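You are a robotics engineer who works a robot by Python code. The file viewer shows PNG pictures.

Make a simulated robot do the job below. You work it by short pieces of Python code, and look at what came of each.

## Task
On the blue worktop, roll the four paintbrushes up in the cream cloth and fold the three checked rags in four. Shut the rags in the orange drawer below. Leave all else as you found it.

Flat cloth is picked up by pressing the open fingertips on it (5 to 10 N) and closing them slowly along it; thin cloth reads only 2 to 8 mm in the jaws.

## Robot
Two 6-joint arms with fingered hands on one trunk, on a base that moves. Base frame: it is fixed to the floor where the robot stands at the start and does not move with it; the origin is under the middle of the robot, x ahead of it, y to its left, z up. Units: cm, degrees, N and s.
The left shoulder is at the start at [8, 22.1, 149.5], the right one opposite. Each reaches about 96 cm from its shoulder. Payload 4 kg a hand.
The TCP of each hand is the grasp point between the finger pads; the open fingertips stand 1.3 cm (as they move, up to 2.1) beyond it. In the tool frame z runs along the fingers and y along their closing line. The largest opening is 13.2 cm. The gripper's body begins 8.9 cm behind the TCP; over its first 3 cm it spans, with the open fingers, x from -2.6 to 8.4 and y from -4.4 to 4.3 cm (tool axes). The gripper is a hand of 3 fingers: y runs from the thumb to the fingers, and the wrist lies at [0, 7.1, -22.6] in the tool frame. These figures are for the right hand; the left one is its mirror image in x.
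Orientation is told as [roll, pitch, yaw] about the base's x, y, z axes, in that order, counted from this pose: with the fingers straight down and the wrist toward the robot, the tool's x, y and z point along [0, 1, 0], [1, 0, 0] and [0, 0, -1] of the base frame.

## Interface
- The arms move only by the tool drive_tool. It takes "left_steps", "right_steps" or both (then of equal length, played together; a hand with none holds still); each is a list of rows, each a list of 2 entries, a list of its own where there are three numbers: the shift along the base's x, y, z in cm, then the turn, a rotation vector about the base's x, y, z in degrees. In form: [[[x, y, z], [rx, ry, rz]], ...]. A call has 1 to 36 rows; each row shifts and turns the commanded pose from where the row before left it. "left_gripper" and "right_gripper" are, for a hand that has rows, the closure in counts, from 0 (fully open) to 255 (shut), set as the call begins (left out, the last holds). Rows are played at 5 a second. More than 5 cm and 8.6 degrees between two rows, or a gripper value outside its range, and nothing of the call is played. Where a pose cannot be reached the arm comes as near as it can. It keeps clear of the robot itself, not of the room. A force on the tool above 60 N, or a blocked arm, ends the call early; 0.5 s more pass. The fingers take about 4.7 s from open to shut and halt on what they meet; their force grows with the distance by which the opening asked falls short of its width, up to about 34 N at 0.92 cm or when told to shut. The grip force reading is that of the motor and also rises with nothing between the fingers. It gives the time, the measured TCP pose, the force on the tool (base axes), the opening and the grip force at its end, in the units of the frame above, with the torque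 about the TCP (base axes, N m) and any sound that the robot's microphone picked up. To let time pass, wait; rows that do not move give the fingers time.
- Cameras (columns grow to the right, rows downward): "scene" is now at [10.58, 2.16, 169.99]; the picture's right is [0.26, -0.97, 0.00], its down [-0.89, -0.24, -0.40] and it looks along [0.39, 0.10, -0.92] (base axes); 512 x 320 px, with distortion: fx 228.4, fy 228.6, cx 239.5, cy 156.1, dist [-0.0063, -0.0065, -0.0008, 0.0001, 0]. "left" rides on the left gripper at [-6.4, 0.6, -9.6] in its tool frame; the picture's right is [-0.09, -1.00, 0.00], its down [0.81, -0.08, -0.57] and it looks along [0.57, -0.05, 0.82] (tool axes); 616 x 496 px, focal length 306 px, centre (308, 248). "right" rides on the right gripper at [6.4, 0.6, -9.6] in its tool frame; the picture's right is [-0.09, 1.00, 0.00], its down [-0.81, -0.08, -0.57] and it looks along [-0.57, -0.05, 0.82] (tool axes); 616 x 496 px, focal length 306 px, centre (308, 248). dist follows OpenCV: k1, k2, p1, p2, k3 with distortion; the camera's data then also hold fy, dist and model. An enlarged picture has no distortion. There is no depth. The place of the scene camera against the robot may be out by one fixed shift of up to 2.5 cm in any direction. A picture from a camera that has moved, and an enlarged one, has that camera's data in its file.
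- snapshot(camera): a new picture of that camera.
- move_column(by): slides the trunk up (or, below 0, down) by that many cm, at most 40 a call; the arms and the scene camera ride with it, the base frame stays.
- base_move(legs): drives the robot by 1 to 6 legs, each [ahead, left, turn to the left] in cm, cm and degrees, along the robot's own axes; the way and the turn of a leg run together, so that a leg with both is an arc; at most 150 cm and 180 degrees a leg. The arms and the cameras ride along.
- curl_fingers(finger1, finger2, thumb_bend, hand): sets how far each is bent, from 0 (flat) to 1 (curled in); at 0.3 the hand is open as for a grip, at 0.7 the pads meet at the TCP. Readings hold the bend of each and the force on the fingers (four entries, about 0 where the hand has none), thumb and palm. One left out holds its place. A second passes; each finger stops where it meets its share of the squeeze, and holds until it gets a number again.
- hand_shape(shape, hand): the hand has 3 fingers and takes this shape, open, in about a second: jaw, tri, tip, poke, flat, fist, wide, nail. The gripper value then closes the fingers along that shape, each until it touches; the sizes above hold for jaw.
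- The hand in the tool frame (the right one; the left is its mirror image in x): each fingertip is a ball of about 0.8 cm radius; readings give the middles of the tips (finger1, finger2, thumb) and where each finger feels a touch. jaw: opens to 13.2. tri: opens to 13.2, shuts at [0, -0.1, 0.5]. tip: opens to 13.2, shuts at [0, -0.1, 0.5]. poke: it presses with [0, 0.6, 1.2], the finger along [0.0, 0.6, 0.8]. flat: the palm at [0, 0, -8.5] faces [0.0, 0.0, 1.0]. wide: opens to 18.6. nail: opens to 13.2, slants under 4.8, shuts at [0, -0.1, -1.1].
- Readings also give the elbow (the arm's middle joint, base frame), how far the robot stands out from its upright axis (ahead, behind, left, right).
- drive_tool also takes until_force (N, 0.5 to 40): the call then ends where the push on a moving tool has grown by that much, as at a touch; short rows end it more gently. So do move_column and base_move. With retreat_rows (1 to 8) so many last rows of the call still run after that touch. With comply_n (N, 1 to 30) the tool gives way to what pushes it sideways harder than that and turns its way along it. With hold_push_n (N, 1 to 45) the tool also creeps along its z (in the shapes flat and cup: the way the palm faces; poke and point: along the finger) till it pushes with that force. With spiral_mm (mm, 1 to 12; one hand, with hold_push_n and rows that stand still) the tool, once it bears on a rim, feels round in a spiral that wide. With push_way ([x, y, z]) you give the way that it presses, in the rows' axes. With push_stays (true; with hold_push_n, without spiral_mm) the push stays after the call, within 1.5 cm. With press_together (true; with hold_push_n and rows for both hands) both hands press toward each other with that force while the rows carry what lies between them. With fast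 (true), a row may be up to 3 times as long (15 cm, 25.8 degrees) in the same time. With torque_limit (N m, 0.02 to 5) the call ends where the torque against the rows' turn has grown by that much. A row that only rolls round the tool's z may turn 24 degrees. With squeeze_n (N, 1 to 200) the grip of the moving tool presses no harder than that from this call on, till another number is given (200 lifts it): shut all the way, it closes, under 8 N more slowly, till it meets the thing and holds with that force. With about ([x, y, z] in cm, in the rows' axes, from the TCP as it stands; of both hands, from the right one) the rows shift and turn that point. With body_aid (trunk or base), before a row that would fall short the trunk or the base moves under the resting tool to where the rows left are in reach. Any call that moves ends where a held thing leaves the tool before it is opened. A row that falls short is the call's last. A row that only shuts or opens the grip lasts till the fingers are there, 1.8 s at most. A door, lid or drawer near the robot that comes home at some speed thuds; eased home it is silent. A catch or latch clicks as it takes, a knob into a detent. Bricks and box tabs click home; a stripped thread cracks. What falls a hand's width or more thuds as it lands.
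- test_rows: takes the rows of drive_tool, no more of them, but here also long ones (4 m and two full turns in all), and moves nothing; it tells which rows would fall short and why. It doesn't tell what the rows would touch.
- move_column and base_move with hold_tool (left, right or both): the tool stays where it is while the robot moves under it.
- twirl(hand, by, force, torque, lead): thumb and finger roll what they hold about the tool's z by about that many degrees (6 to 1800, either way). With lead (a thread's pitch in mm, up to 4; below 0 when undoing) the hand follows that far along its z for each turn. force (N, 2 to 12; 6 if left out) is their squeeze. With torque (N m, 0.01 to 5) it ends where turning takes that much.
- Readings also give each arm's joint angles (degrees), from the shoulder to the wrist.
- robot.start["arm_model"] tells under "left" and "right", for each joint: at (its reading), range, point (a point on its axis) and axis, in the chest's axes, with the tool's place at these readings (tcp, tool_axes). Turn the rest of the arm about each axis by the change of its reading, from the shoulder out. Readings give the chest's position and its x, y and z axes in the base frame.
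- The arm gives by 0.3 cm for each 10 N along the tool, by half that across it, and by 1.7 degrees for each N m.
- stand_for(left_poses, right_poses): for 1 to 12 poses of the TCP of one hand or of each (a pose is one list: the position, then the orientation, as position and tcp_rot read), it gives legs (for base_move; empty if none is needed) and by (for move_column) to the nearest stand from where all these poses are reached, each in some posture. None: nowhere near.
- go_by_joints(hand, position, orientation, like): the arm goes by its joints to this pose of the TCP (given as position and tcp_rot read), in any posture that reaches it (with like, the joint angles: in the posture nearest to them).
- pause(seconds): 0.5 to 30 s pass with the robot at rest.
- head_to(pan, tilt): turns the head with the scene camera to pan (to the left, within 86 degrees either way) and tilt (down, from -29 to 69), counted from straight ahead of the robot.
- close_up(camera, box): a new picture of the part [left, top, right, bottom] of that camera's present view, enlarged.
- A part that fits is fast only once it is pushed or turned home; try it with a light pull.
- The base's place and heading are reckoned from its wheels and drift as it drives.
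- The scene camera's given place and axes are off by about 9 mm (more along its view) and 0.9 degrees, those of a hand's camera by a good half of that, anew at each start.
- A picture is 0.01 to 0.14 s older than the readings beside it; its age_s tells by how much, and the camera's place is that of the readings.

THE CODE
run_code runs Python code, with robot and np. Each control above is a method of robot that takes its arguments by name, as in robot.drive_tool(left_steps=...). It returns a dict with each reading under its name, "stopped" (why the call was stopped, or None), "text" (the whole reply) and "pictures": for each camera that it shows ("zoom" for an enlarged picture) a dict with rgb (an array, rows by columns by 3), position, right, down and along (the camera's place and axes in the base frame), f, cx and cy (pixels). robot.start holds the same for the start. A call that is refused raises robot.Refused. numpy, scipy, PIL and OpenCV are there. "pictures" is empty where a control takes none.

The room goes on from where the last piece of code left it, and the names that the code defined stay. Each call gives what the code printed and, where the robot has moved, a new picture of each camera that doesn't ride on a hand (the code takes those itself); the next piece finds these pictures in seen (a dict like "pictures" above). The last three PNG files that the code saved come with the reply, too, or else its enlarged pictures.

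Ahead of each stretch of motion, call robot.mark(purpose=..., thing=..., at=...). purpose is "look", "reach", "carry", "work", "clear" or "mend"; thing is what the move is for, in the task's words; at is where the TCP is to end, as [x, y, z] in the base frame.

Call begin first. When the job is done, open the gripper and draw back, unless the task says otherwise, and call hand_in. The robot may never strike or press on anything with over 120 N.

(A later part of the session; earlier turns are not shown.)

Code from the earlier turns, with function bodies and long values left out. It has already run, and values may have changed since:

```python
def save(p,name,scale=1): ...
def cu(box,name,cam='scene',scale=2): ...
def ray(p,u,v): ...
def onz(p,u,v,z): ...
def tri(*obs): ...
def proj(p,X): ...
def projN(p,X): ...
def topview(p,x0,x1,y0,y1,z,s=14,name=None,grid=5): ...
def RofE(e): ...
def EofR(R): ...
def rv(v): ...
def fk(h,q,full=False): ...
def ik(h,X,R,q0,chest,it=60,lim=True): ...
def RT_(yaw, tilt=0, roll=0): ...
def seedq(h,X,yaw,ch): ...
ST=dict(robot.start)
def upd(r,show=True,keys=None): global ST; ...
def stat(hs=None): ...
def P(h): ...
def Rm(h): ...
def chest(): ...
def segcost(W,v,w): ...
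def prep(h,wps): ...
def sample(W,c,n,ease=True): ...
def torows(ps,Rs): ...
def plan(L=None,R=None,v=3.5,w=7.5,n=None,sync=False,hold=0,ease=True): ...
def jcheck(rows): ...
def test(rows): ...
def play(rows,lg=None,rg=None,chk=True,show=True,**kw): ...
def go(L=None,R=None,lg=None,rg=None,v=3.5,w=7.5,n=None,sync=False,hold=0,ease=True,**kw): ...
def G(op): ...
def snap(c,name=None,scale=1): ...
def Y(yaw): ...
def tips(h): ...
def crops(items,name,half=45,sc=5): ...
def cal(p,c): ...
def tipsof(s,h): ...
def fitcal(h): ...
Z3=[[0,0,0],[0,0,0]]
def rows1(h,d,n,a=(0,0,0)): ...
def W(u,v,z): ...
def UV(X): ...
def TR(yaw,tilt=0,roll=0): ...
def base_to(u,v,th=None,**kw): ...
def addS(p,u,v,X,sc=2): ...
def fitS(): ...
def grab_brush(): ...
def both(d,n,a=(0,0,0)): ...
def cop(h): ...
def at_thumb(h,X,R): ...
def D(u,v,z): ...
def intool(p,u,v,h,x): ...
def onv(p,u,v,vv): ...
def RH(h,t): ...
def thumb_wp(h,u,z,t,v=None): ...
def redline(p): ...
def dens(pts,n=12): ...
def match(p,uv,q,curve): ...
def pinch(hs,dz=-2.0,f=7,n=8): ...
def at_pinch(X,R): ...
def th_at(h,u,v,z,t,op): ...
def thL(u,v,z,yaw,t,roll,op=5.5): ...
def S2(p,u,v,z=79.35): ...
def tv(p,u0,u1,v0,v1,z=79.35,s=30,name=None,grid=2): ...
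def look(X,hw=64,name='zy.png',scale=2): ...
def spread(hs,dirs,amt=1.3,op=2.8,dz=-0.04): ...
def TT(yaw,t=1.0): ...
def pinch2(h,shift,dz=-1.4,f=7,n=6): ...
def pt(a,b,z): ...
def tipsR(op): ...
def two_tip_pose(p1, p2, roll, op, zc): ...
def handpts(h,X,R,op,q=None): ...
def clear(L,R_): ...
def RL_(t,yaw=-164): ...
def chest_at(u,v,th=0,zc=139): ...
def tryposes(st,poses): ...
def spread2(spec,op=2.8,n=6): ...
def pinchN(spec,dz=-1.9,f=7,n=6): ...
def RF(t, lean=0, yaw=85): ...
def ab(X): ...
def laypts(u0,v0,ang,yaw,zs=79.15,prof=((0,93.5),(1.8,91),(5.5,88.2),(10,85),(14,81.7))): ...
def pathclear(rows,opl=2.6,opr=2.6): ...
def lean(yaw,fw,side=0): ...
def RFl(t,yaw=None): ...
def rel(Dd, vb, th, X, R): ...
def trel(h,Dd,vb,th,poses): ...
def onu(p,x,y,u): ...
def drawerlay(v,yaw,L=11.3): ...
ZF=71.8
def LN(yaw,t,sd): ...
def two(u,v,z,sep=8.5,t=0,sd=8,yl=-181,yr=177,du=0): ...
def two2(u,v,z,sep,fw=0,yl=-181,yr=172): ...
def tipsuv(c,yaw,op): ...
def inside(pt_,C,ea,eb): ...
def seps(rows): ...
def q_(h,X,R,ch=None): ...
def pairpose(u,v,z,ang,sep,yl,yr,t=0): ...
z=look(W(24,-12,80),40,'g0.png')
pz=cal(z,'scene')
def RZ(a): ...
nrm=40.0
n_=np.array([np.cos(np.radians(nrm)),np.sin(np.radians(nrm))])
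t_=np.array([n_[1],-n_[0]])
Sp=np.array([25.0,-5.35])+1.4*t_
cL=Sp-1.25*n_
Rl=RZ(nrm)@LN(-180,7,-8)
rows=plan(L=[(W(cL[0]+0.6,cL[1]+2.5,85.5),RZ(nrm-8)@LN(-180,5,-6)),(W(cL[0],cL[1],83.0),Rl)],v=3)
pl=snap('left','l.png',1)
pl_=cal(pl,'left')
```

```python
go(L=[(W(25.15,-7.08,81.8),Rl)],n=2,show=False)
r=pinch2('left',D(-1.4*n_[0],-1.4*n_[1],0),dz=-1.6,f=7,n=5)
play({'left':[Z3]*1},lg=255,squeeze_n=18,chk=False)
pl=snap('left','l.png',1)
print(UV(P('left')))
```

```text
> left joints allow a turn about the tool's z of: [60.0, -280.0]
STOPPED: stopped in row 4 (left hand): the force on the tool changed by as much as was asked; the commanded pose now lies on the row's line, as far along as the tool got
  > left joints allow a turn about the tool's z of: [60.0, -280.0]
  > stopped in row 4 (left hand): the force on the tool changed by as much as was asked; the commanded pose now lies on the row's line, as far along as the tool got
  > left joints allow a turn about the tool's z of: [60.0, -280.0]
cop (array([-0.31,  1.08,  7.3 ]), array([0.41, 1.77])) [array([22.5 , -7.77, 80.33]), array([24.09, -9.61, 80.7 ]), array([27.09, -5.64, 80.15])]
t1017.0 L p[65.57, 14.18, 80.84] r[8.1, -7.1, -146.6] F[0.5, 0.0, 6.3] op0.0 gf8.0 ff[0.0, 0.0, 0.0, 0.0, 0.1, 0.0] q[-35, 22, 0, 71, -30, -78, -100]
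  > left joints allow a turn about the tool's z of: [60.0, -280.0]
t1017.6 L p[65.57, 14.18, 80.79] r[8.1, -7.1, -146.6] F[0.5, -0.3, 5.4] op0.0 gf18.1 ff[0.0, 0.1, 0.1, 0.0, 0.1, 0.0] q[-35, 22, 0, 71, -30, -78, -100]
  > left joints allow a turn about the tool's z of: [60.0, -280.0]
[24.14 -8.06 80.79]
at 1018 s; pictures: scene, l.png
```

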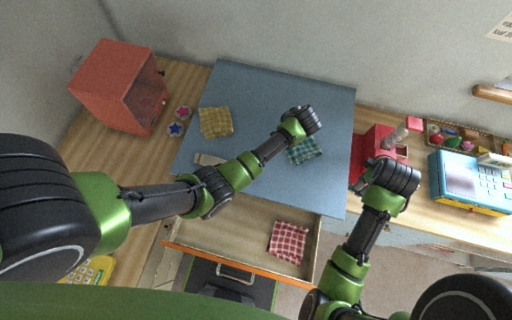

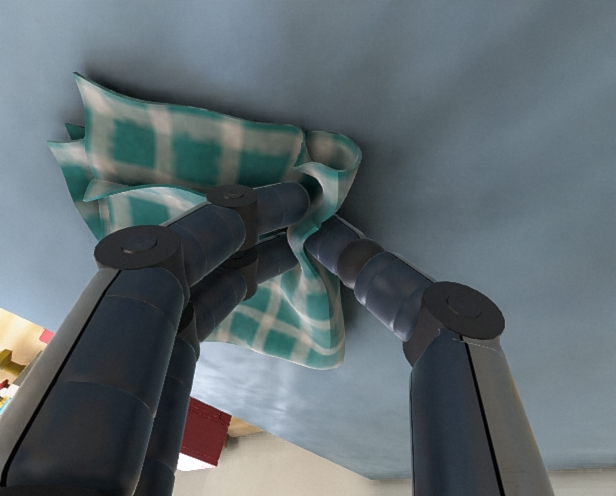

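```python
robot.mark(purpose='carry',thing='green checked rag',at=list(map(float,W(30,-4,81.4))))
C0=np.array([32.2,-13.8]); v0=np.array([24.14,-8.06])-C0
def rot2(v,a): a=np.radians(a); return np.array([v[0]*np.cos(a)-v[1]*np.sin(a),v[0]*np.sin(a)+v[1]*np.cos(a)])
L=[]
for a,zz in [(-2,81.3),(-12,81.45),(-22,81.45),(-32,81.45),(-43,81.45)]:
    p=C0+rot2(v0,a)+np.array([0,0.6])*(-a/43); L.append((W(p[0],p[1],zz),RZ(nrm+a)@LN(-180,7,-8)))
R=[(W(12,-30,90),TR(157)),(W(15,-28,89.5),TR(160)),(W(20,-25,88.5),LN(164,2,3)),(W(25,-21,87),LN(168,5,6)),(W(29,-16.5,85.5),LN(171,7,8))]
rows=plan(L=L,R=R,sync=True,v=3,w=4)
jcheck(rows); print(pathclear(rows,0,3.1))
r=play(rows,rg=G(3.2))
pl=snap('left','l.png',1); prr=snap('right','r.png',1); pr_=cal(prr,'right')
tv(pr_,16,38,-20,2,80.2,36,'g1.png')
```

```text
jc left 13 min [ -35.   22.    0.   64.  -30.  -78. -156.] max [ -23.   27.    0.   72.   -5.  -58. -102.] minabsJ6 58.0 err 0.0
  jc right 13 min [  -4.  -11.    0.   86.  -10.  -76. -168.] max [  10.   17.    0.  126.   -0.  -71. -165.] minabsJ6 71.0 err 0.0
[13.7, 13.1, 13.0, 13.0, 12.9, 12.6, 12.2, 11.7, 11.0, 10.3, 9.5, 8.9, 8.5]
t1020.8 L p[71.98, 18.13, 81.25] r[7.9, -6.7, 170.6] F[-0.6, -0.2, 1.4] op0.0 gf18.1 ff[0.1, 0.0, 0.1, 0.1, 0.0, 0.0] q[-24, 26, 0, 66, -6, -58, -155]
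t1020.8 R p[69.61, 5.33, 85.52] r[-8.0, -8.3, 166.6] F[-0.7, -1.5, -0.2] op3.14 gf0.0 ff[0.0, 0.1, 0.0, 0.0, 0.1, 0.1] q[-4, 17, 0, 87, 0, -71, -165]
  > left joints allow a turn about the tool's z of: [10.0, -80.0]
  > right joints allow a turn about the tool's z of: [100.0, 0.0]
at 1021 s; pictures: scene, l.png, r.png, g1.png
```

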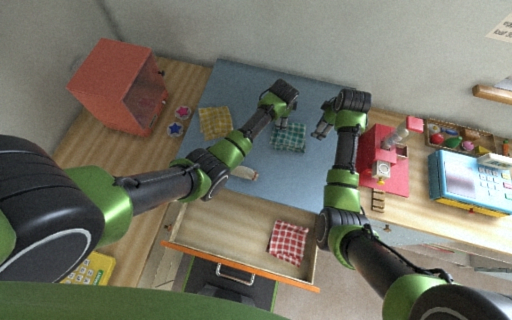

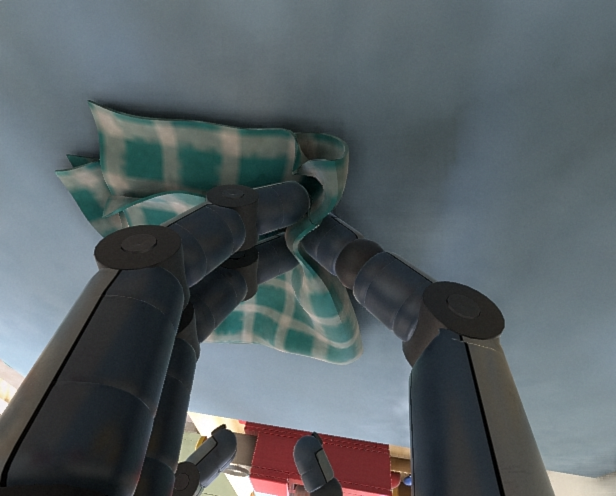

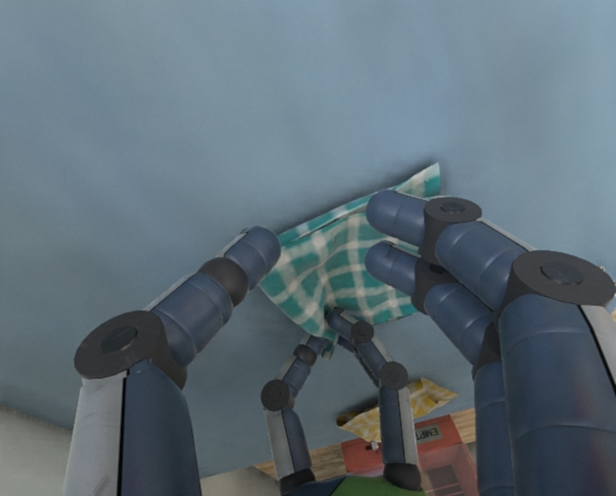

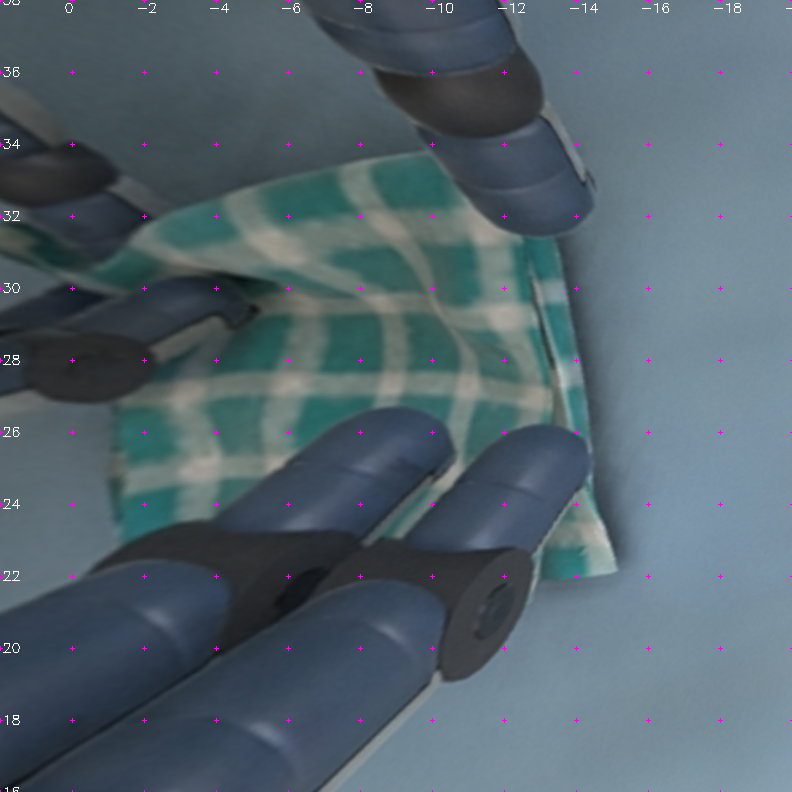

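```python
z=look(W(28,-8,80),32,'g0.png'); pz=cal(z,'scene'); pl_=cal(pl,'left')
tv(pz,18,38,-20,2,80.2,40,'g1.png')
zl=cu([230,270,390,390],'g2.png','left',2)
print(UV(P('left')))
```

```text
[30.14 -3.51 81.25]
at 1021 s; pictures: g0.png, g1.png, g2.png
```

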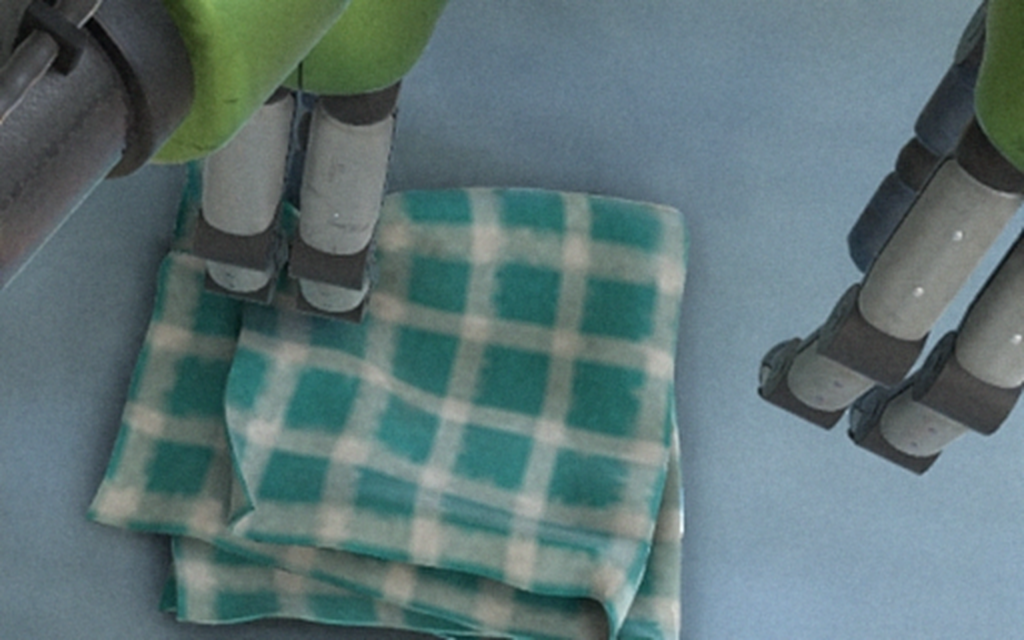

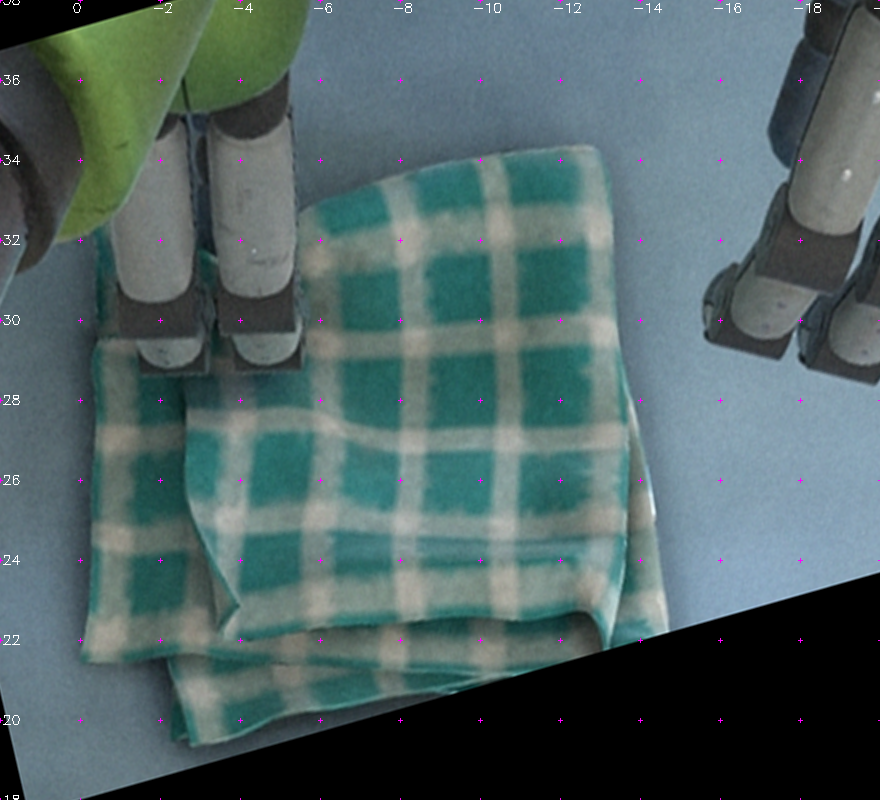

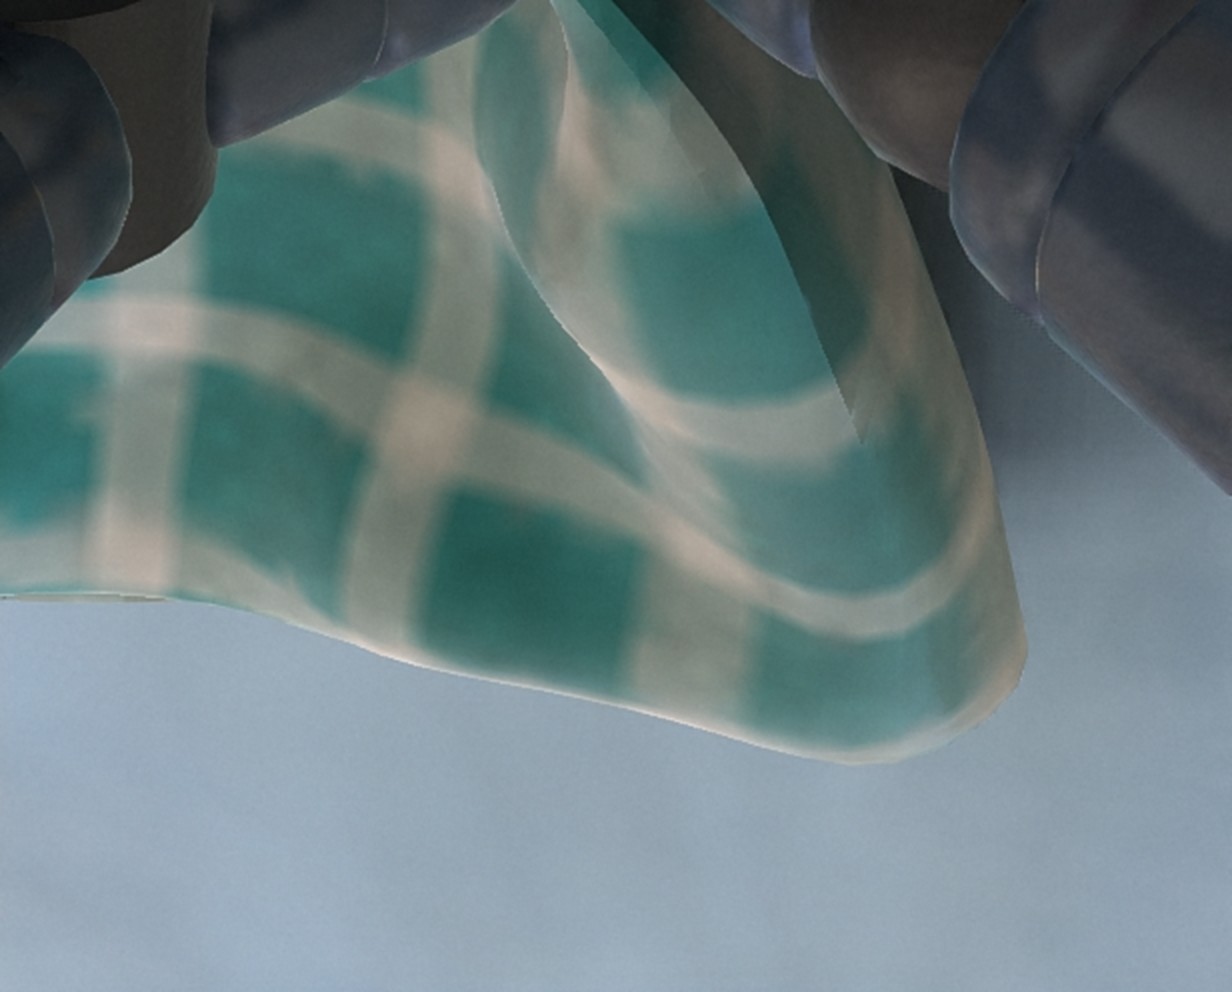

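```python
Rr=LN(177,7,9)
print(clear((P('left'),Rm('left'),0),(W(32.45,-11.15,80.7),Rr,3.1)),clear((P('left'),Rm('left'),0),(W(31.05,-11.15,80.7),Rr,0)))
robot.mark(purpose='reach',thing='green checked rag',at=list(map(float,W(32.45,-11.15,80.7))))
rows=plan(R=[(W(32,-12.2,84.5),Rr),(W(32.45,-11.15,83.0),Rr),(W(32.45,-11.15,82.2),Rr)],v=2.5)
jcheck(rows); print(pathclear(rows,0,3.1))
r=play(rows)
prr=snap('right','r.png',1); pr_=cal(prr,'right')
tv(pr_,22,38,-18,-2,80.2,40,'g1.png')
print([UV(t) for t in tips('right')])
```

```text
(np.float64(3.5), 23, 23, 'lowR', 81.0, array([  -9.,   23.,    0.,   69.,    1.,  -59., -166.])) (np.float64(3.3), 23, 23, 'lowR', 81.2, array([  -9.,   21.,    0.,   73.,    1.,  -60., -166.]))
  jc right 6 min [  -9.   18.    0.   72.   -0.  -71. -167.] max [  -4.   23.    0.   85.    2.  -61. -165.] minabsJ6 61.0 err 0.0
[7.9, 6.8, 5.7, 4.5, 3.6, 3.5]
t1022.4 R p[73.53, 10.32, 82.17] r[-8.9, -7.4, 172.5] F[-0.7, -1.6, -0.1] op3.14 gf0.1 ff[0.0, 0.1, 0.0, 0.0, 0.0, 0.0] q[-8, 23, 0, 73, 1, -62, -166]
  > right joints allow a turn about the tool's z of: [110.0, 0.0]
[array([ 30.03, -12.15,  81.81]), array([30.09, -9.75, 82.08]), array([ 34.88, -11.09,  81.44])]
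at 1022 s; pictures: scene, r.png, g1.png
```

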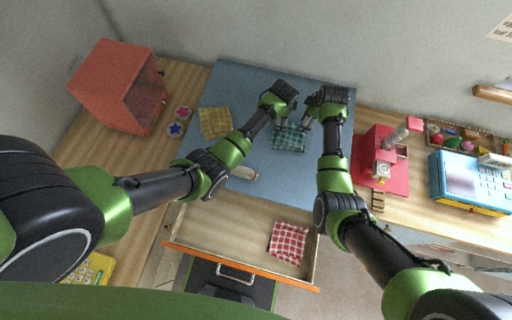

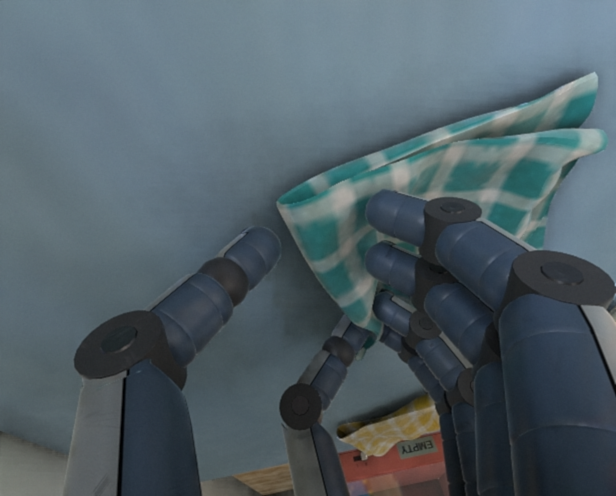

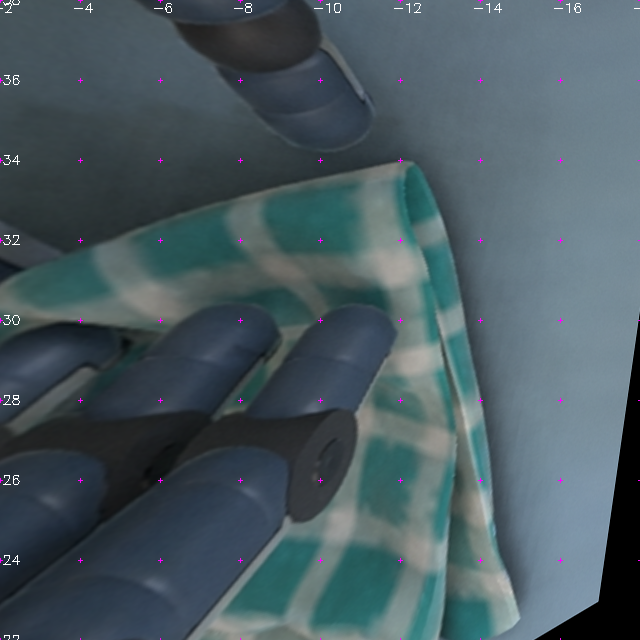

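```python
r=pinch2('right',D(-1.4,0,0),dz=-2.0,f=7,n=5)
play({'right':[Z3]*1},rg=255,squeeze_n=18,chk=False)
prr=snap('right','r.png',1)
print(UV(P('right')),UV(P('left')))
```

```text
STOPPED: stopped in row 5 (right hand): the force on the tool changed by as much as was asked; the commanded pose now lies on the row's line, as far along as the tool got
  > right joints allow a turn about the tool's z of: [100.0, 0.0]
  > stopped in row 5 (right hand): the force on the tool changed by as much as was asked; the commanded pose now lies on the row's line, as far along as the tool got
  > right joints allow a turn about the tool's z of: [100.0, 0.0]
cop (array([ 0.48, -1.86,  7.1 ]), array([2.37, 2.7 ])) [array([ 30.16, -12.14,  80.4 ]), array([30.22, -9.74, 80.67]), array([ 35.02, -11.16,  80.17])]
t1027.3 R p[72.18, 10.59, 80.72] r[-9.0, -7.2, 172.4] F[-0.7, 0.8, 6.6] op0.22 gf7.1 ff[0.0, 0.0, 0.0, 0.0, 0.1, 0.0] q[-9, 20, 0, 74, 1, -60, -166]
  > right joints allow a turn about the tool's z of: [110.0, 0.0]
t1027.9 R p[72.18, 10.61, 80.72] r[-9.0, -7.3, 172.5] F[-0.4, 1.4, 6.0] op0.27 gf17.5 ff[0.1, 0.1, 0.0, 0.0, 0.1, 0.0] q[-9, 20, 0, 74, 1, -60, -166]
  > right joints allow a turn about the tool's z of: [110.0, 0.0]
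[ 31.06 -10.97  80.72] [30.12 -3.5  81.27]
at 1028 s; pictures: scene, r.png
```

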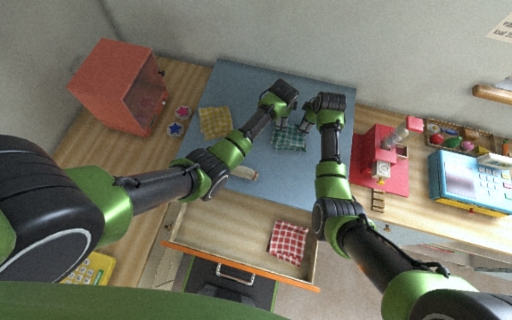

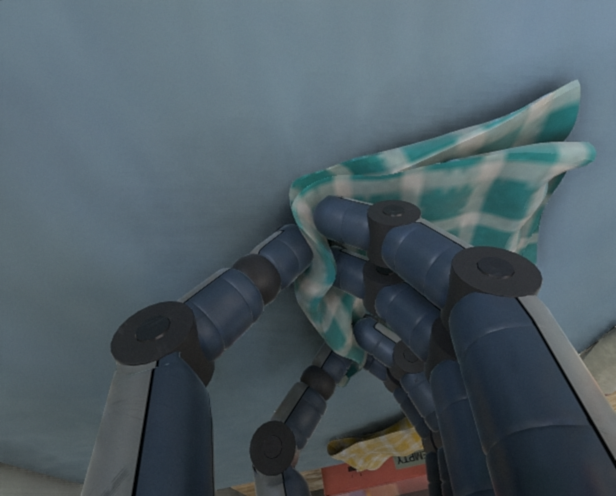

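```python
robot.mark(purpose='carry',thing='green checked rag',at=list(map(float,W(-8,-6,74.6))))
def pr2(u,v,z,du,dz,t,yl=-182,yr=175,sep=7.5,fw=0,sl=-8,sr=9):
    F=rv(D(0,-1,0)*fw)
    return (W(u+du/2,v+sep/2,z+dz/2),F@LN(yl,t,sl)),(W(u-du/2,v-sep/2,z-dz/2),F@LN(yr,t,sr))
ps=[pr2(30.2,-7.2,83,-0.8,0.2,6,-183,177),pr2(28.5,-7.2,86.5,-0.6,0,4,-183,176),pr2(25.5,-7,90.5,-0.4,0,2,-182,175),pr2(20,-6.5,94.5,-0.3,0,0,-182,173)]
rows=plan(L=[p[0] for p in ps],R=[p[1] for p in ps],sync=True,v=2.2)
jcheck(rows); print(pathclear(rows,0,0)); print(seps(rows))
r=play(rows)
pl=snap('left','l.png',1); prr=snap('right','r.png',1)
z=look(W(20,-6.5,89),36,'g0.png')
```

```text
jc left 11 min [ -30.   11.    0.   67.  -12.  -81. -155.] max [ -24.   26.    0.  109.   -6.  -59. -152.] minabsJ6 59.0 err 0.0
  jc right 11 min [ -14.    5.    0.   75.   -7.  -83. -165.] max [  -9.   21.    0.  117.    1.  -61. -157.] minabsJ6 61.0 err 0.0
[3.2, 3.2, 3.2, 3.2, 3.1, 3.0, 2.9, 2.8, 2.7, 2.6, 2.6]
[7.5, 7.5, 7.5, 7.5, 7.5, 7.5, 7.5, 7.5, 7.5, 7.5, 7.5]
t1030.6 L p[61.84, 19.92, 94.54] r[8.1, 0.2, 172.4] F[0.8, -3.1, 0.6] op0.0 gf18.2 ff[0.0, 0.0, 0.0, 0.1, 0.0, 0.0] q[-30, 11, 0, 109, -12, -81, -151]
t1030.6 R p[61.31, 12.31, 94.25] r[-9.0, -0.9, 167.5] F[0.0, 1.9, -0.1] op0.22 gf18.3 ff[0.0, 0.1, 0.0, 0.1, 0.0, 0.0] q[-14, 5, 0, 117, -7, -82, -157]
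  > left joints allow a turn about the tool's z of: [20.0, -50.0]
  > right joints allow a turn about the tool's z of: [60.0, -10.0]
at 1032 s; pictures: scene, l.png, r.png, g0.png
```

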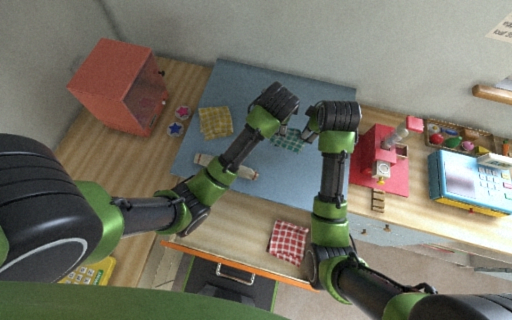

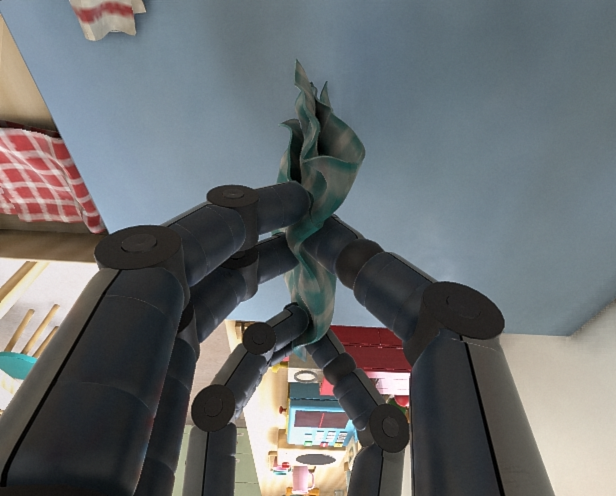

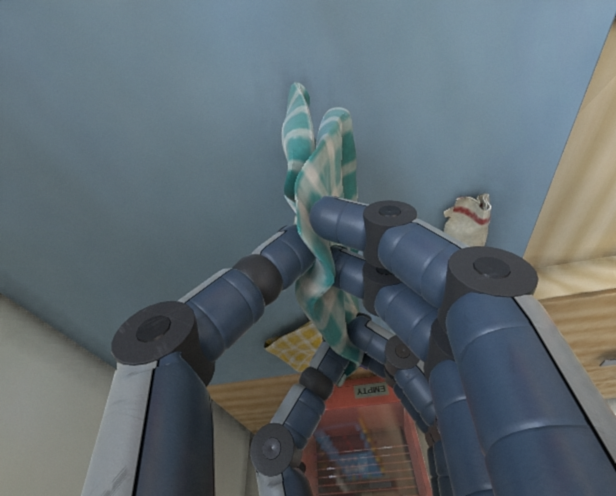

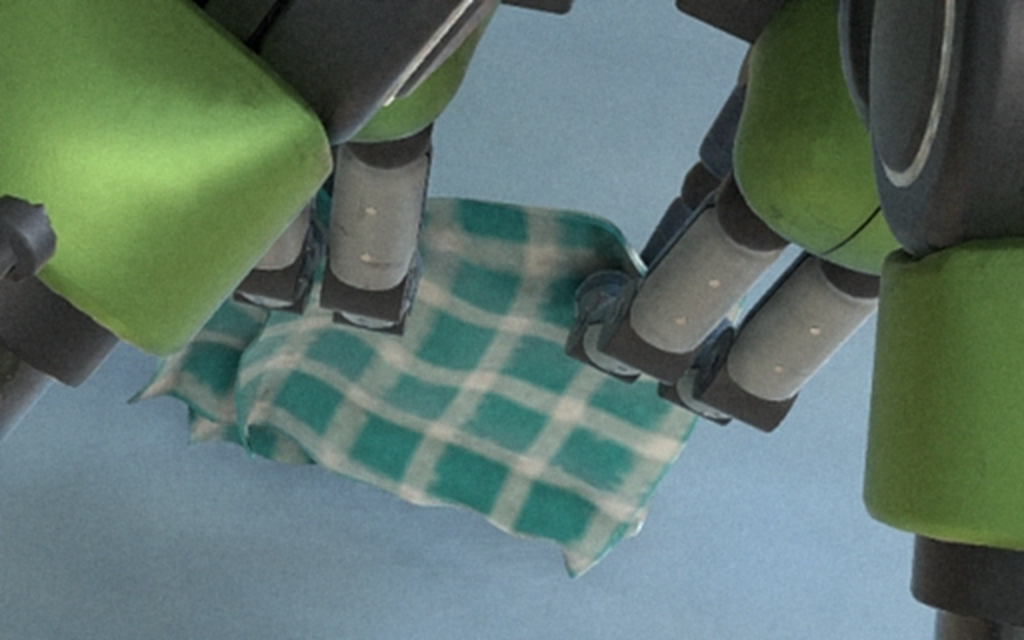

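```python
z=look(W(-12,-5,72),80,'g0.png'); pz=cal(z,'scene')
tv(pz,-28,2,-28,28,72.3,18,'g1.png')
for Dd in (42,44,47):
    ch=chest_at(-Dd,0)
    print(Dd)
    for X,fw in [((-19.5,-2.5,86),0),((-20.6,-2.5,83),0),((-14.6,-2.5,79),2),((-8.1,-2.5,74.6),10)]:
        a,b=pr2(*X,-0.3,0,0,-182,173,fw=fw)
        qa,ea=ik('left',*a,ST['left_joint angles'],ch,lim=False); qb,eb=ik('right',*b,ST['right_joint angles'],ch,lim=False)
        print('  ',X,qa.round(0),qb.round(0))
print(ST.get('chest_position',None) if 'chest_position' in ST else [k for k in ST])
```

```text
42
   (-19.5, -2.5, 86) [ -67.  -30.    0.  132.  -33.  -78. -113.] [ -60.  -36.    0.  136.  -33.  -77. -109.]
   (-20.6, -2.5, 83) [ -70.  -31.    0.  128.  -35.  -76. -107.] [ -63.  -37.    0.  131.  -35.  -75. -103.]
   (-14.6, -2.5, 79) [ -56.  -27.    0.  118.  -33.  -63. -115.] [ -48.  -31.    0.  121.  -32.  -62. -113.]
   (-8.1, -2.5, 74.6) [ -49.  -22.    0.  106.  -41.  -48. -113.] [ -41.  -26.    0.  109.  -40.  -47. -111.]
44
   (-19.5, -2.5, 86) [ -61.  -28.    0.  131.  -31.  -76. -117.] [ -54.  -34.    0.  135.  -30.  -75. -115.]
   (-20.6, -2.5, 83) [ -64.  -30.    0.  127.  -33.  -73. -112.] [ -57.  -35.    0.  130.  -33.  -72. -109.]
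   (-14.6, -2.5, 79) [ -52.  -25.    0.  117.  -31.  -61. -120.] [ -44.  -29.    0.  120.  -30.  -60. -118.]
   (-8.1, -2.5, 74.6) [ -45.  -20.    0.  104.  -39.  -47. -117.] [ -37.  -24.    0.  107.  -37.  -46. -115.]
47
   (-19.5, -2.5, 86) [ -54.  -26.    0.  130.  -28.  -74. -124.] [ -46.  -31.    0.  133.  -27.  -73. -122.]
   (-20.6, -2.5, 83) [ -57.  -27.    0.  126.  -30.  -70. -119.] [ -49.  -32.    0.  129.  -29.  -69. -117.]
   (-14.6, -2.5, 79) [ -46.  -22.    0.  115.  -27.  -59. -126.] [ -38.  -26.    0.  118.  -26.  -59. -125.]
   (-8.1, -2.5, 74.6) [ -41.  -17.    0.  102.  -35.  -44. -123.] [ -33.  -20.    0.  105.  -33.  -44. -121.]
['stopped', 'text', 't', 'left_position', 'left_tcp_rot', 'left_force', 'left_wrist_torque', 'left_opening', 'left_gripper_force', 'left_shape', 'left_bend', 'left_finger forces', 'left_fingertips', 'left_joint angles', 'left_elbow', 'right_position', 'right_tcp_rot', 'right_force', 'right_wrist_torque', 'right_opening', 'right_gripper_force', 'right_shape', 'right_bend', 'right_finger forces', 'right_fingertips', 'right_joint angles', 'right_elbow', 'trunk travel left (down, up)', 'robot x, y, heading', 'stands out', 'chest position', 'chest axes', 'head pan, tilt', 'pictures', 'arm_model', 'left_mean force', 'right_mean force', "right joints allow a turn about the tool's z of", 'right_touch', 'stopped in row 8 (right hand)', "left joints allow a turn about the tool's z of", 'cut short', 'stopped in leg 1', 'stopped in row 9 (right hand)', 'stopped in row 7 (left hand)', 'stopped in row 5 (left hand)', 'left_touch', 'taken', 'stopped in row 4 (right hand)', 'stopped in row 3 (right hand)', 'stopped in row 4 (left hand)', 'stopped in row 6 (right hand)', 'stopped in row 6 (left hand)', 'stopped in row 5 (right hand)', 'stopped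 in row 7 (right hand)']
at 1032 s; pictures: g0.png, g1.png
```

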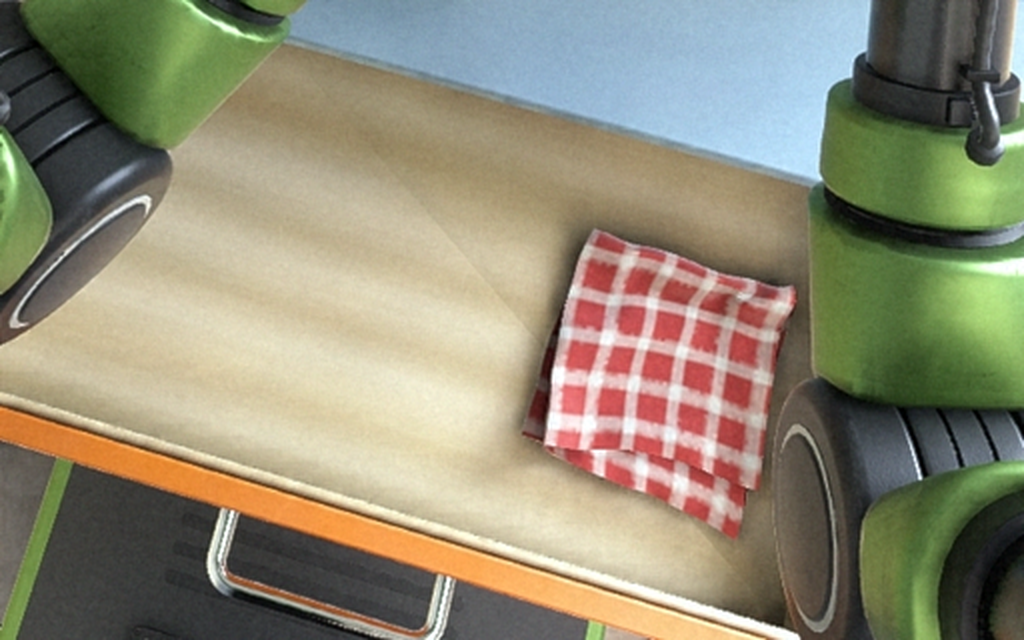

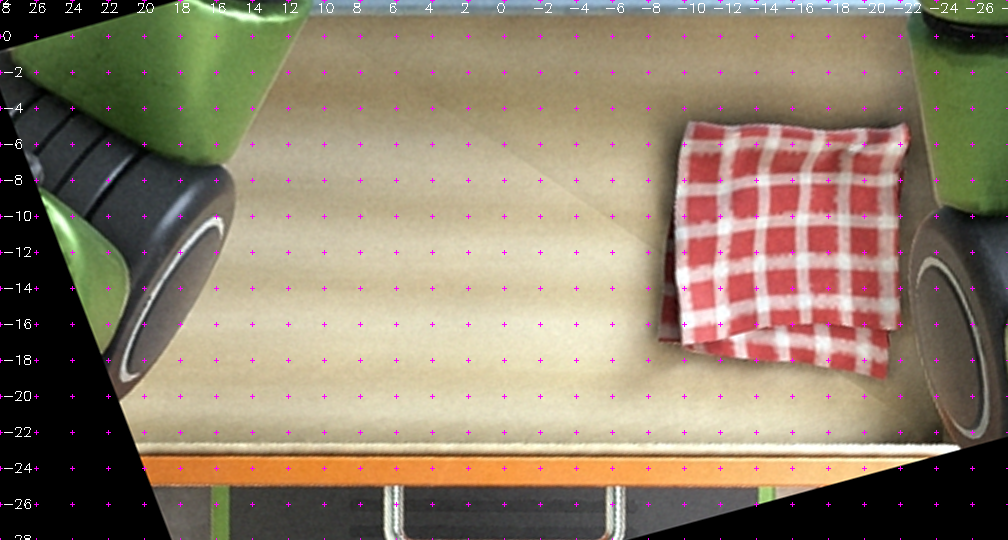

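```python
r=base_to(-45,-0.04)
vm=-2.05
ps=[pr2(-4,-4.2,94,-0.3,0,0,-182,173),pr2(-14,-2.4,91.5,-0.3,0,0,-182,173),pr2(-18.6,vm,88,-0.3,0,0,-182,173),pr2(-19.6,vm,85.3,-0.3,0,0,-182,173)]
rows=plan(L=[p[0] for p in ps],R=[p[1] for p in ps],sync=True,v=2.6)
jcheck(rows); print(pathclear(rows,0,0)); print(seps(rows))
r=play(rows)
pl=snap('left','l.png',1); prr=snap('right','r.png',1)
```

```text
t1033.6 L p[48.95, 21.33, 94.46] r[8.0, 0.2, 172.7] F[0.2, -2.7, 0.7] op0.0 gf18.2 ff[0.0, 0.0, 0.1, 0.0, 0.1, 0.0] q[-30, 11, 0, 109, -12, -81, -151]
t1033.6 R p[48.48, 13.73, 94.22] r[-9.0, -1.0, 167.7] F[-1.2, 1.3, 0.5] op0.22 gf17.7 ff[0.1, 0.0, 0.1, 0.0, 0.0, 0.0] q[-14, 5, 0, 117, -7, -82, -157]
base [-44.85  -0.     0.  ] 0.24827055750855376
  jc left 14 min [ -59.  -29.    0.  111.  -30.  -84. -151.] max [ -30.   10.    0.  136.  -12.  -74. -119.] minabsJ6 74.0 err 0.0
  jc right 14 min [ -53.  -33.    0.  118.  -30.  -85. -156.] max [ -15.    4.    0.  139.   -7.  -74. -115.] minabsJ6 74.0 err 0.0
[2.7, 2.7, 2.6, 2.6, 2.6, 2.6, 2.6, 2.6, 2.6, 2.6, 2.6, 2.6, 2.6, 2.6]
[7.6, 7.6, 7.5, 7.5, 7.5, 7.5, 7.5, 7.5, 7.5, 7.5, 7.5, 7.5, 7.5, 7.5]
t1037.8 L p[22.72, 28.1, 85.32] r[8.1, 0.3, 172.6] F[0.1, -0.8, 1.5] op0.0 gf17.8 ff[0.0, 0.0, 0.0, 0.0, 0.0, 0.0] q[-59, -28, 0, 130, -30, -74, -119]
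t1037.8 R p[22.29, 20.65, 85.33] r[-9.0, -1.0, 167.7] F[-0.8, -0.3, 0.2] op0.15 gf7.7 ff[0.1, 0.0, 0.0, 0.1, 0.0, 0.0] q[-53, -33, 0, 133, -30, -74, -115]
  > left joints allow a turn about the tool's z of: [30.0, -50.0]
  > right joints allow a turn about the tool's z of: [50.0, -40.0]
at 1038 s; pictures: scene, l.png, r.png
```

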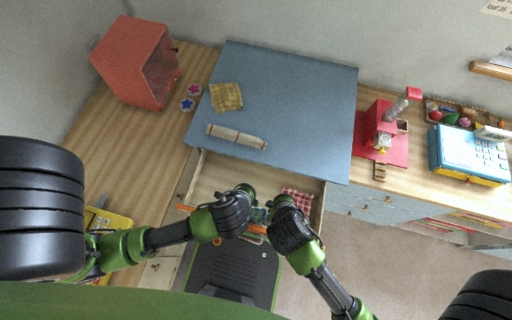

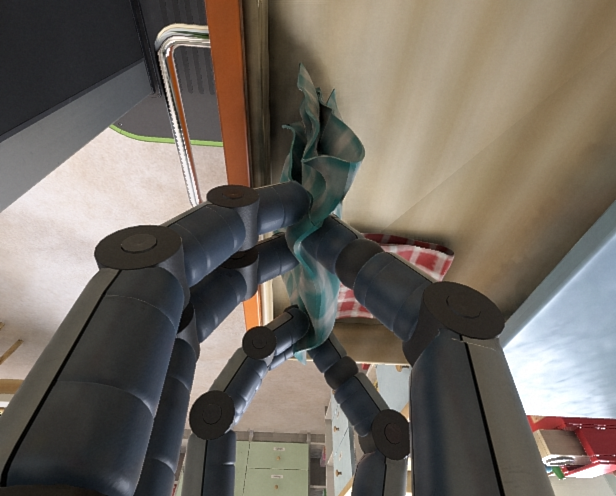

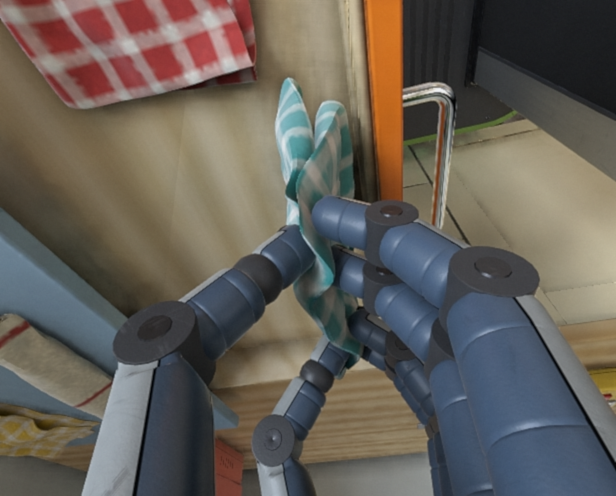

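```python
prof=[(-20.2,83.2,0),(-18.3,81.5,0),(-14.8,79.2,2),(-11.1,76.8,6),(-8.1,ZF+2.75,10)]
ps=[pr2(u,vm,zz,-0.3,0,0,-182,173,fw=fw) for u,zz,fw in prof]
rows=plan(L=[p[0] for p in ps],R=[p[1] for p in ps],sync=True,v=1.7)
jcheck(rows); print(pathclear(rows,0,0))
r=play(rows)
pl=snap('left','l.png',1); prr=snap('right','r.png',1)
z=look(W(-12,-2,73),40,'g0.png')
```

```text
jc left 13 min [ -59.  -29.    0.  104.  -36.  -73. -123.] max [ -43.  -19.    0.  130.  -29.  -45. -117.] minabsJ6 45.0 err 0.0
  jc right 13 min [ -54.  -33.    0.  106.  -36.  -73. -119.] max [ -37.  -22.    0.  132.  -29.  -46. -113.] minabsJ6 46.0 err 0.0
[2.6, 2.6, 2.6, 2.6, 2.6, 2.6, 2.6, 2.6, 2.6, 2.6, 2.6, 2.6, 2.6]
t1040.9 L p[34.33, 27.03, 74.56] r[7.5, 10.4, 172.2] F[0.1, -1.6, 1.1] op0.0 gf17.8 ff[0.0, 0.0, 0.0, 0.0, 0.0, 0.0] q[-43, -20, 0, 104, -37, -45, -120]
t1040.9 R p[33.95, 19.55, 74.53] r[-10.0, 8.7, 167.5] F[-1.6, -0.2, 0.8] op0.15 gf8.0 ff[0.0, 0.0, 0.1, 0.0, 0.1, 0.0] q[-37, -22, 0, 106, -36, -46, -116]
  > left joints allow a turn about the tool's z of: [20.0, -50.0]
  > right joints allow a turn about the tool's z of: [120.0, -20.0]
at 1041 s; pictures: scene, l.png, r.png, g0.png
```

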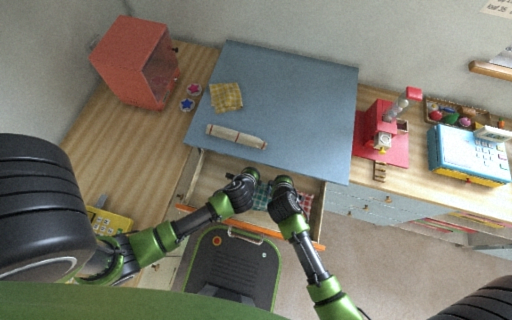

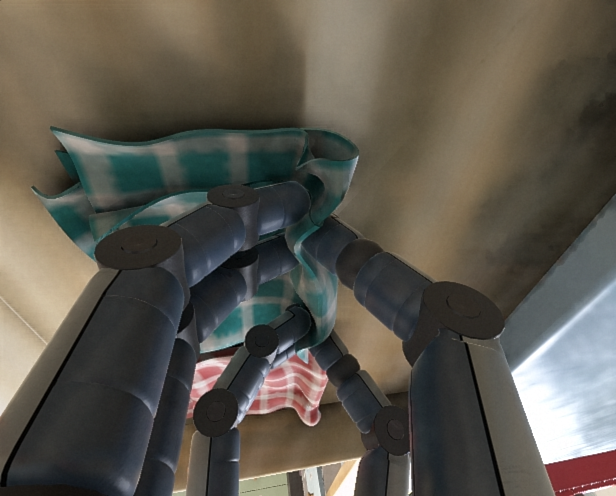

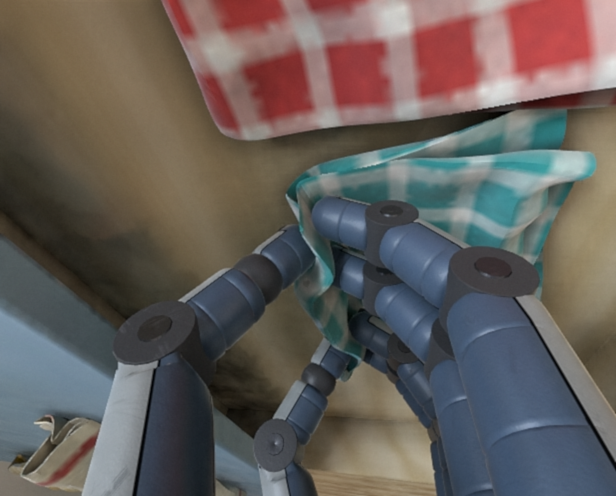

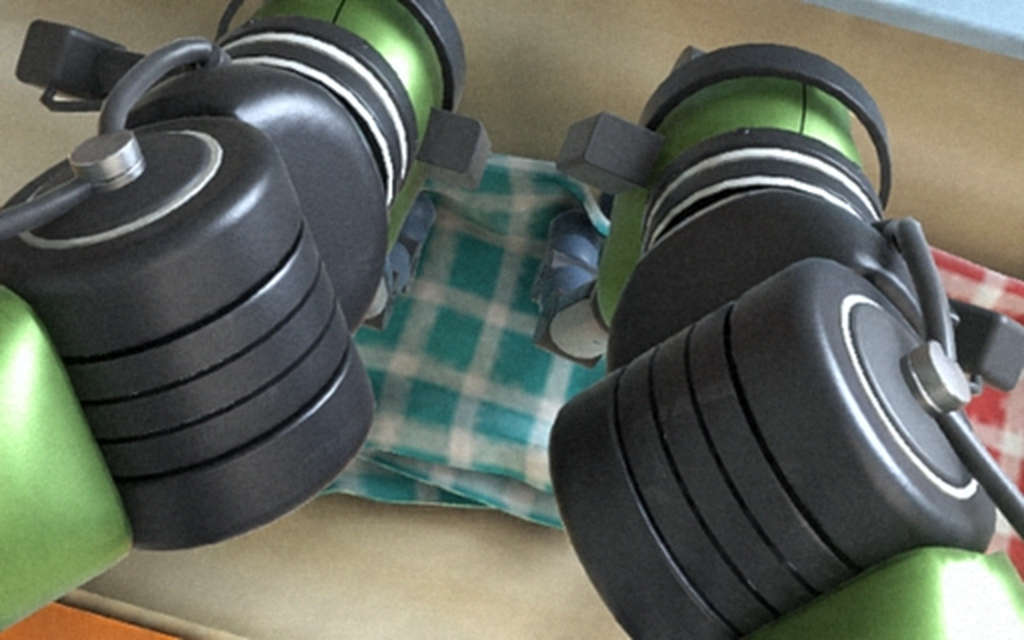

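```python
pl_=cal(pl,'left'); pr_=cal(prr,'right')
for q,zz in [((616,197),77.9),((510,315),77.9),((616,243),79.15),((525,337),79.15)]: print(UV(onz(pl_,*q,zz)))
for q,zz in [((2,237),77.9),((115,345),77.9),((2,290),79.15)]: print(UV(onz(pr_,*q,zz)))
a,b=pr2(-6.2,vm,ZF+3.15,-0.3,0,0,-182,173,fw=10)
for h,x in (('left',a),('right',b)):
    pts,rad,q=handpts(h,x[0],x[1],2.6); U=np.array([UV(p) for p in pts]); 
    m=[(round(U[i,0]+rad[i],1),round(U[i,2],1)) for i in range(len(U)) if U[i,2]-rad[i]<79.3 and U[i,2]+rad[i]>77.5]
    print(h,sorted(m)[-3:])
```

```text
[-0.69  5.36 77.9 ]
[-0.75  0.19 77.9 ]
[-1.69  5.   79.15]
[-1.52  0.92 79.15]
[ -0.72 -10.36  77.9 ]
[ 0.32 -4.67 77.9 ]
[-1.44 -9.81 79.15]
left [(np.float64(-10.5), np.float64(78.3)), (np.float64(-1.9), np.float64(77.6)), (np.float64(-1.0), np.float64(80.2))]
right [(np.float64(-8.9), np.float64(76.5)), (np.float64(-1.6), np.float64(77.5)), (np.float64(-0.7), np.float64(80.1))]
at 1041 s; pictures: none, as the robot has not moved
```

```python
robot.mark(purpose='clear',thing='green checked rag',at=list(map(float,W(-9,-6,86))))
st=[Z3]+[[list(D(1.3/4,0,0.1)),[0,0,0]]]*4
play({'left':st,'right':st},lg=G(2.2),rg=G(2.2),chk=False)
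pl=snap('left','l.png',1); prr=snap('right','r.png',1)
```

```text
t1043.0 L p[35.6, 26.89, 74.92] r[7.5, 10.4, 172.1] F[-0.3, -0.3, 1.1] op2.45 gf0.1 ff[0.0, 0.0, 0.0, 0.0, 0.2, 0.0] q[-42, -18, 0, 104, -35, -45, -123]
t1043.0 R p[35.22, 19.33, 74.92] r[-9.9, 8.7, 167.5] F[-1.5, -0.1, 0.4] op2.39 gf0.1 ff[0.0, 0.0, 0.0, 0.1, 0.0, 0.0] q[-35, -21, 0, 106, -34, -46, -119]
  > left joints allow a turn about the tool's z of: [20.0, -50.0]
  > right joints allow a turn about the tool's z of: [120.0, -20.0]
at 1043 s; pictures: scene, l.png, r.png
```

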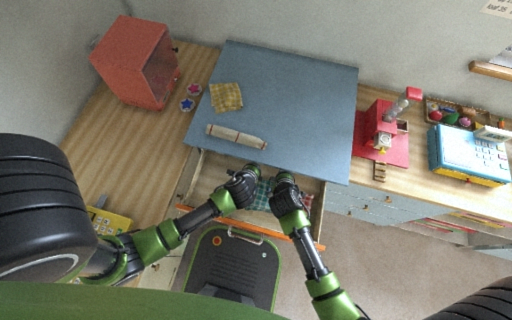

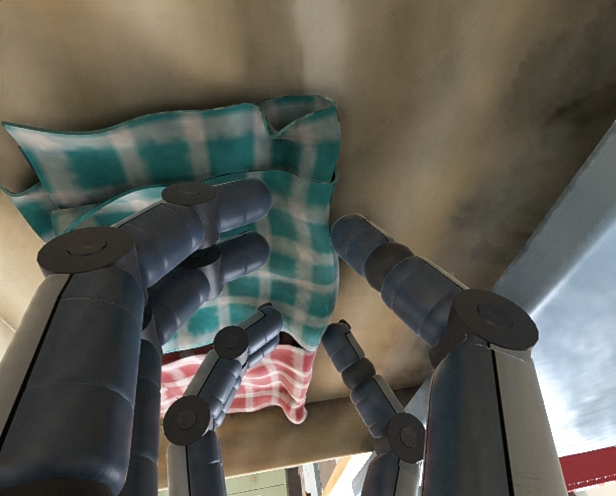

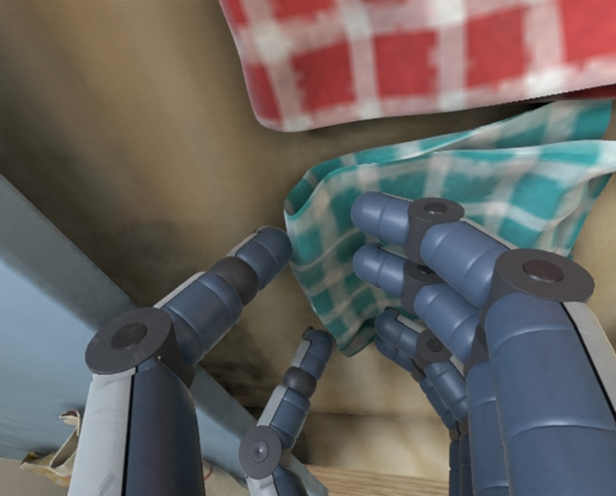

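```python
ps=[pr2(-6.9,vm,77.5,-0.3,0,0,-182,173,fw=10),pr2(-7,vm,82,-0.3,0,0,-182,173,fw=7,sep=7.8),pr2(-4,3,87.5,-0.3,0,0,-178,178,fw=3,sep=9),pr2(4,13,89,-0.3,0,0,-172,185,fw=0,sep=10)]
rows=plan(L=[p[0] for p in ps],R=[p[1] for p in ps],sync=True,v=3)
jcheck(rows); print(pathclear(rows,2.4,2.4))
r=play(rows)
z=look(W(25,23,80),36,'g0.png'); pz=cal(z,'scene')
tv(pz,12,38,10,36,80.0,36,'g1.png')
z2=look(W(-12,-8,73),56,'g2.png')
```

```text
jc left 12 min [ -41.  -19.    0.  106.  -34.  -74. -166.] max [  -3.   -4.    0.  124.   -1.  -46. -125.] minabsJ6 46.0 err 0.0
  jc right 12 min [ -37.  -21.    0.  101.  -34.  -73. -145.] max [ -33.    9.    0.  121.  -15.  -47. -121.] minabsJ6 47.0 err 0.0
[2.6, 2.6, 2.8, 3.1, 3.5, 4.0, 4.4, 4.7, 4.9, 5.1, 5.3, 5.3]
t1046.6 L p[47.88, 42.1, 89.0] r[7.9, -1.1, -177.7] F[-0.2, -0.5, 0.7] op2.44 gf0.0 ff[0.1, 0.1, 0.0, 0.1, 0.0, 0.0] q[-3, -4, 0, 118, -1, -74, -166]
t1046.6 R p[47.29, 32.21, 89.0] r[-9.3, 0.8, 179.1] F[-0.9, -1.5, -0.1] op2.38 gf0.2 ff[0.0, 0.0, 0.1, 0.0, 0.0, 0.0] q[-37, 9, 0, 102, -15, -72, -144]
  > left joints allow a turn about the tool's z of: [0.0, -80.0]
  > right joints allow a turn about the tool's z of: [70.0, -20.0]
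at 1047 s; pictures: scene, g0.png, g1.png, g2.png
```

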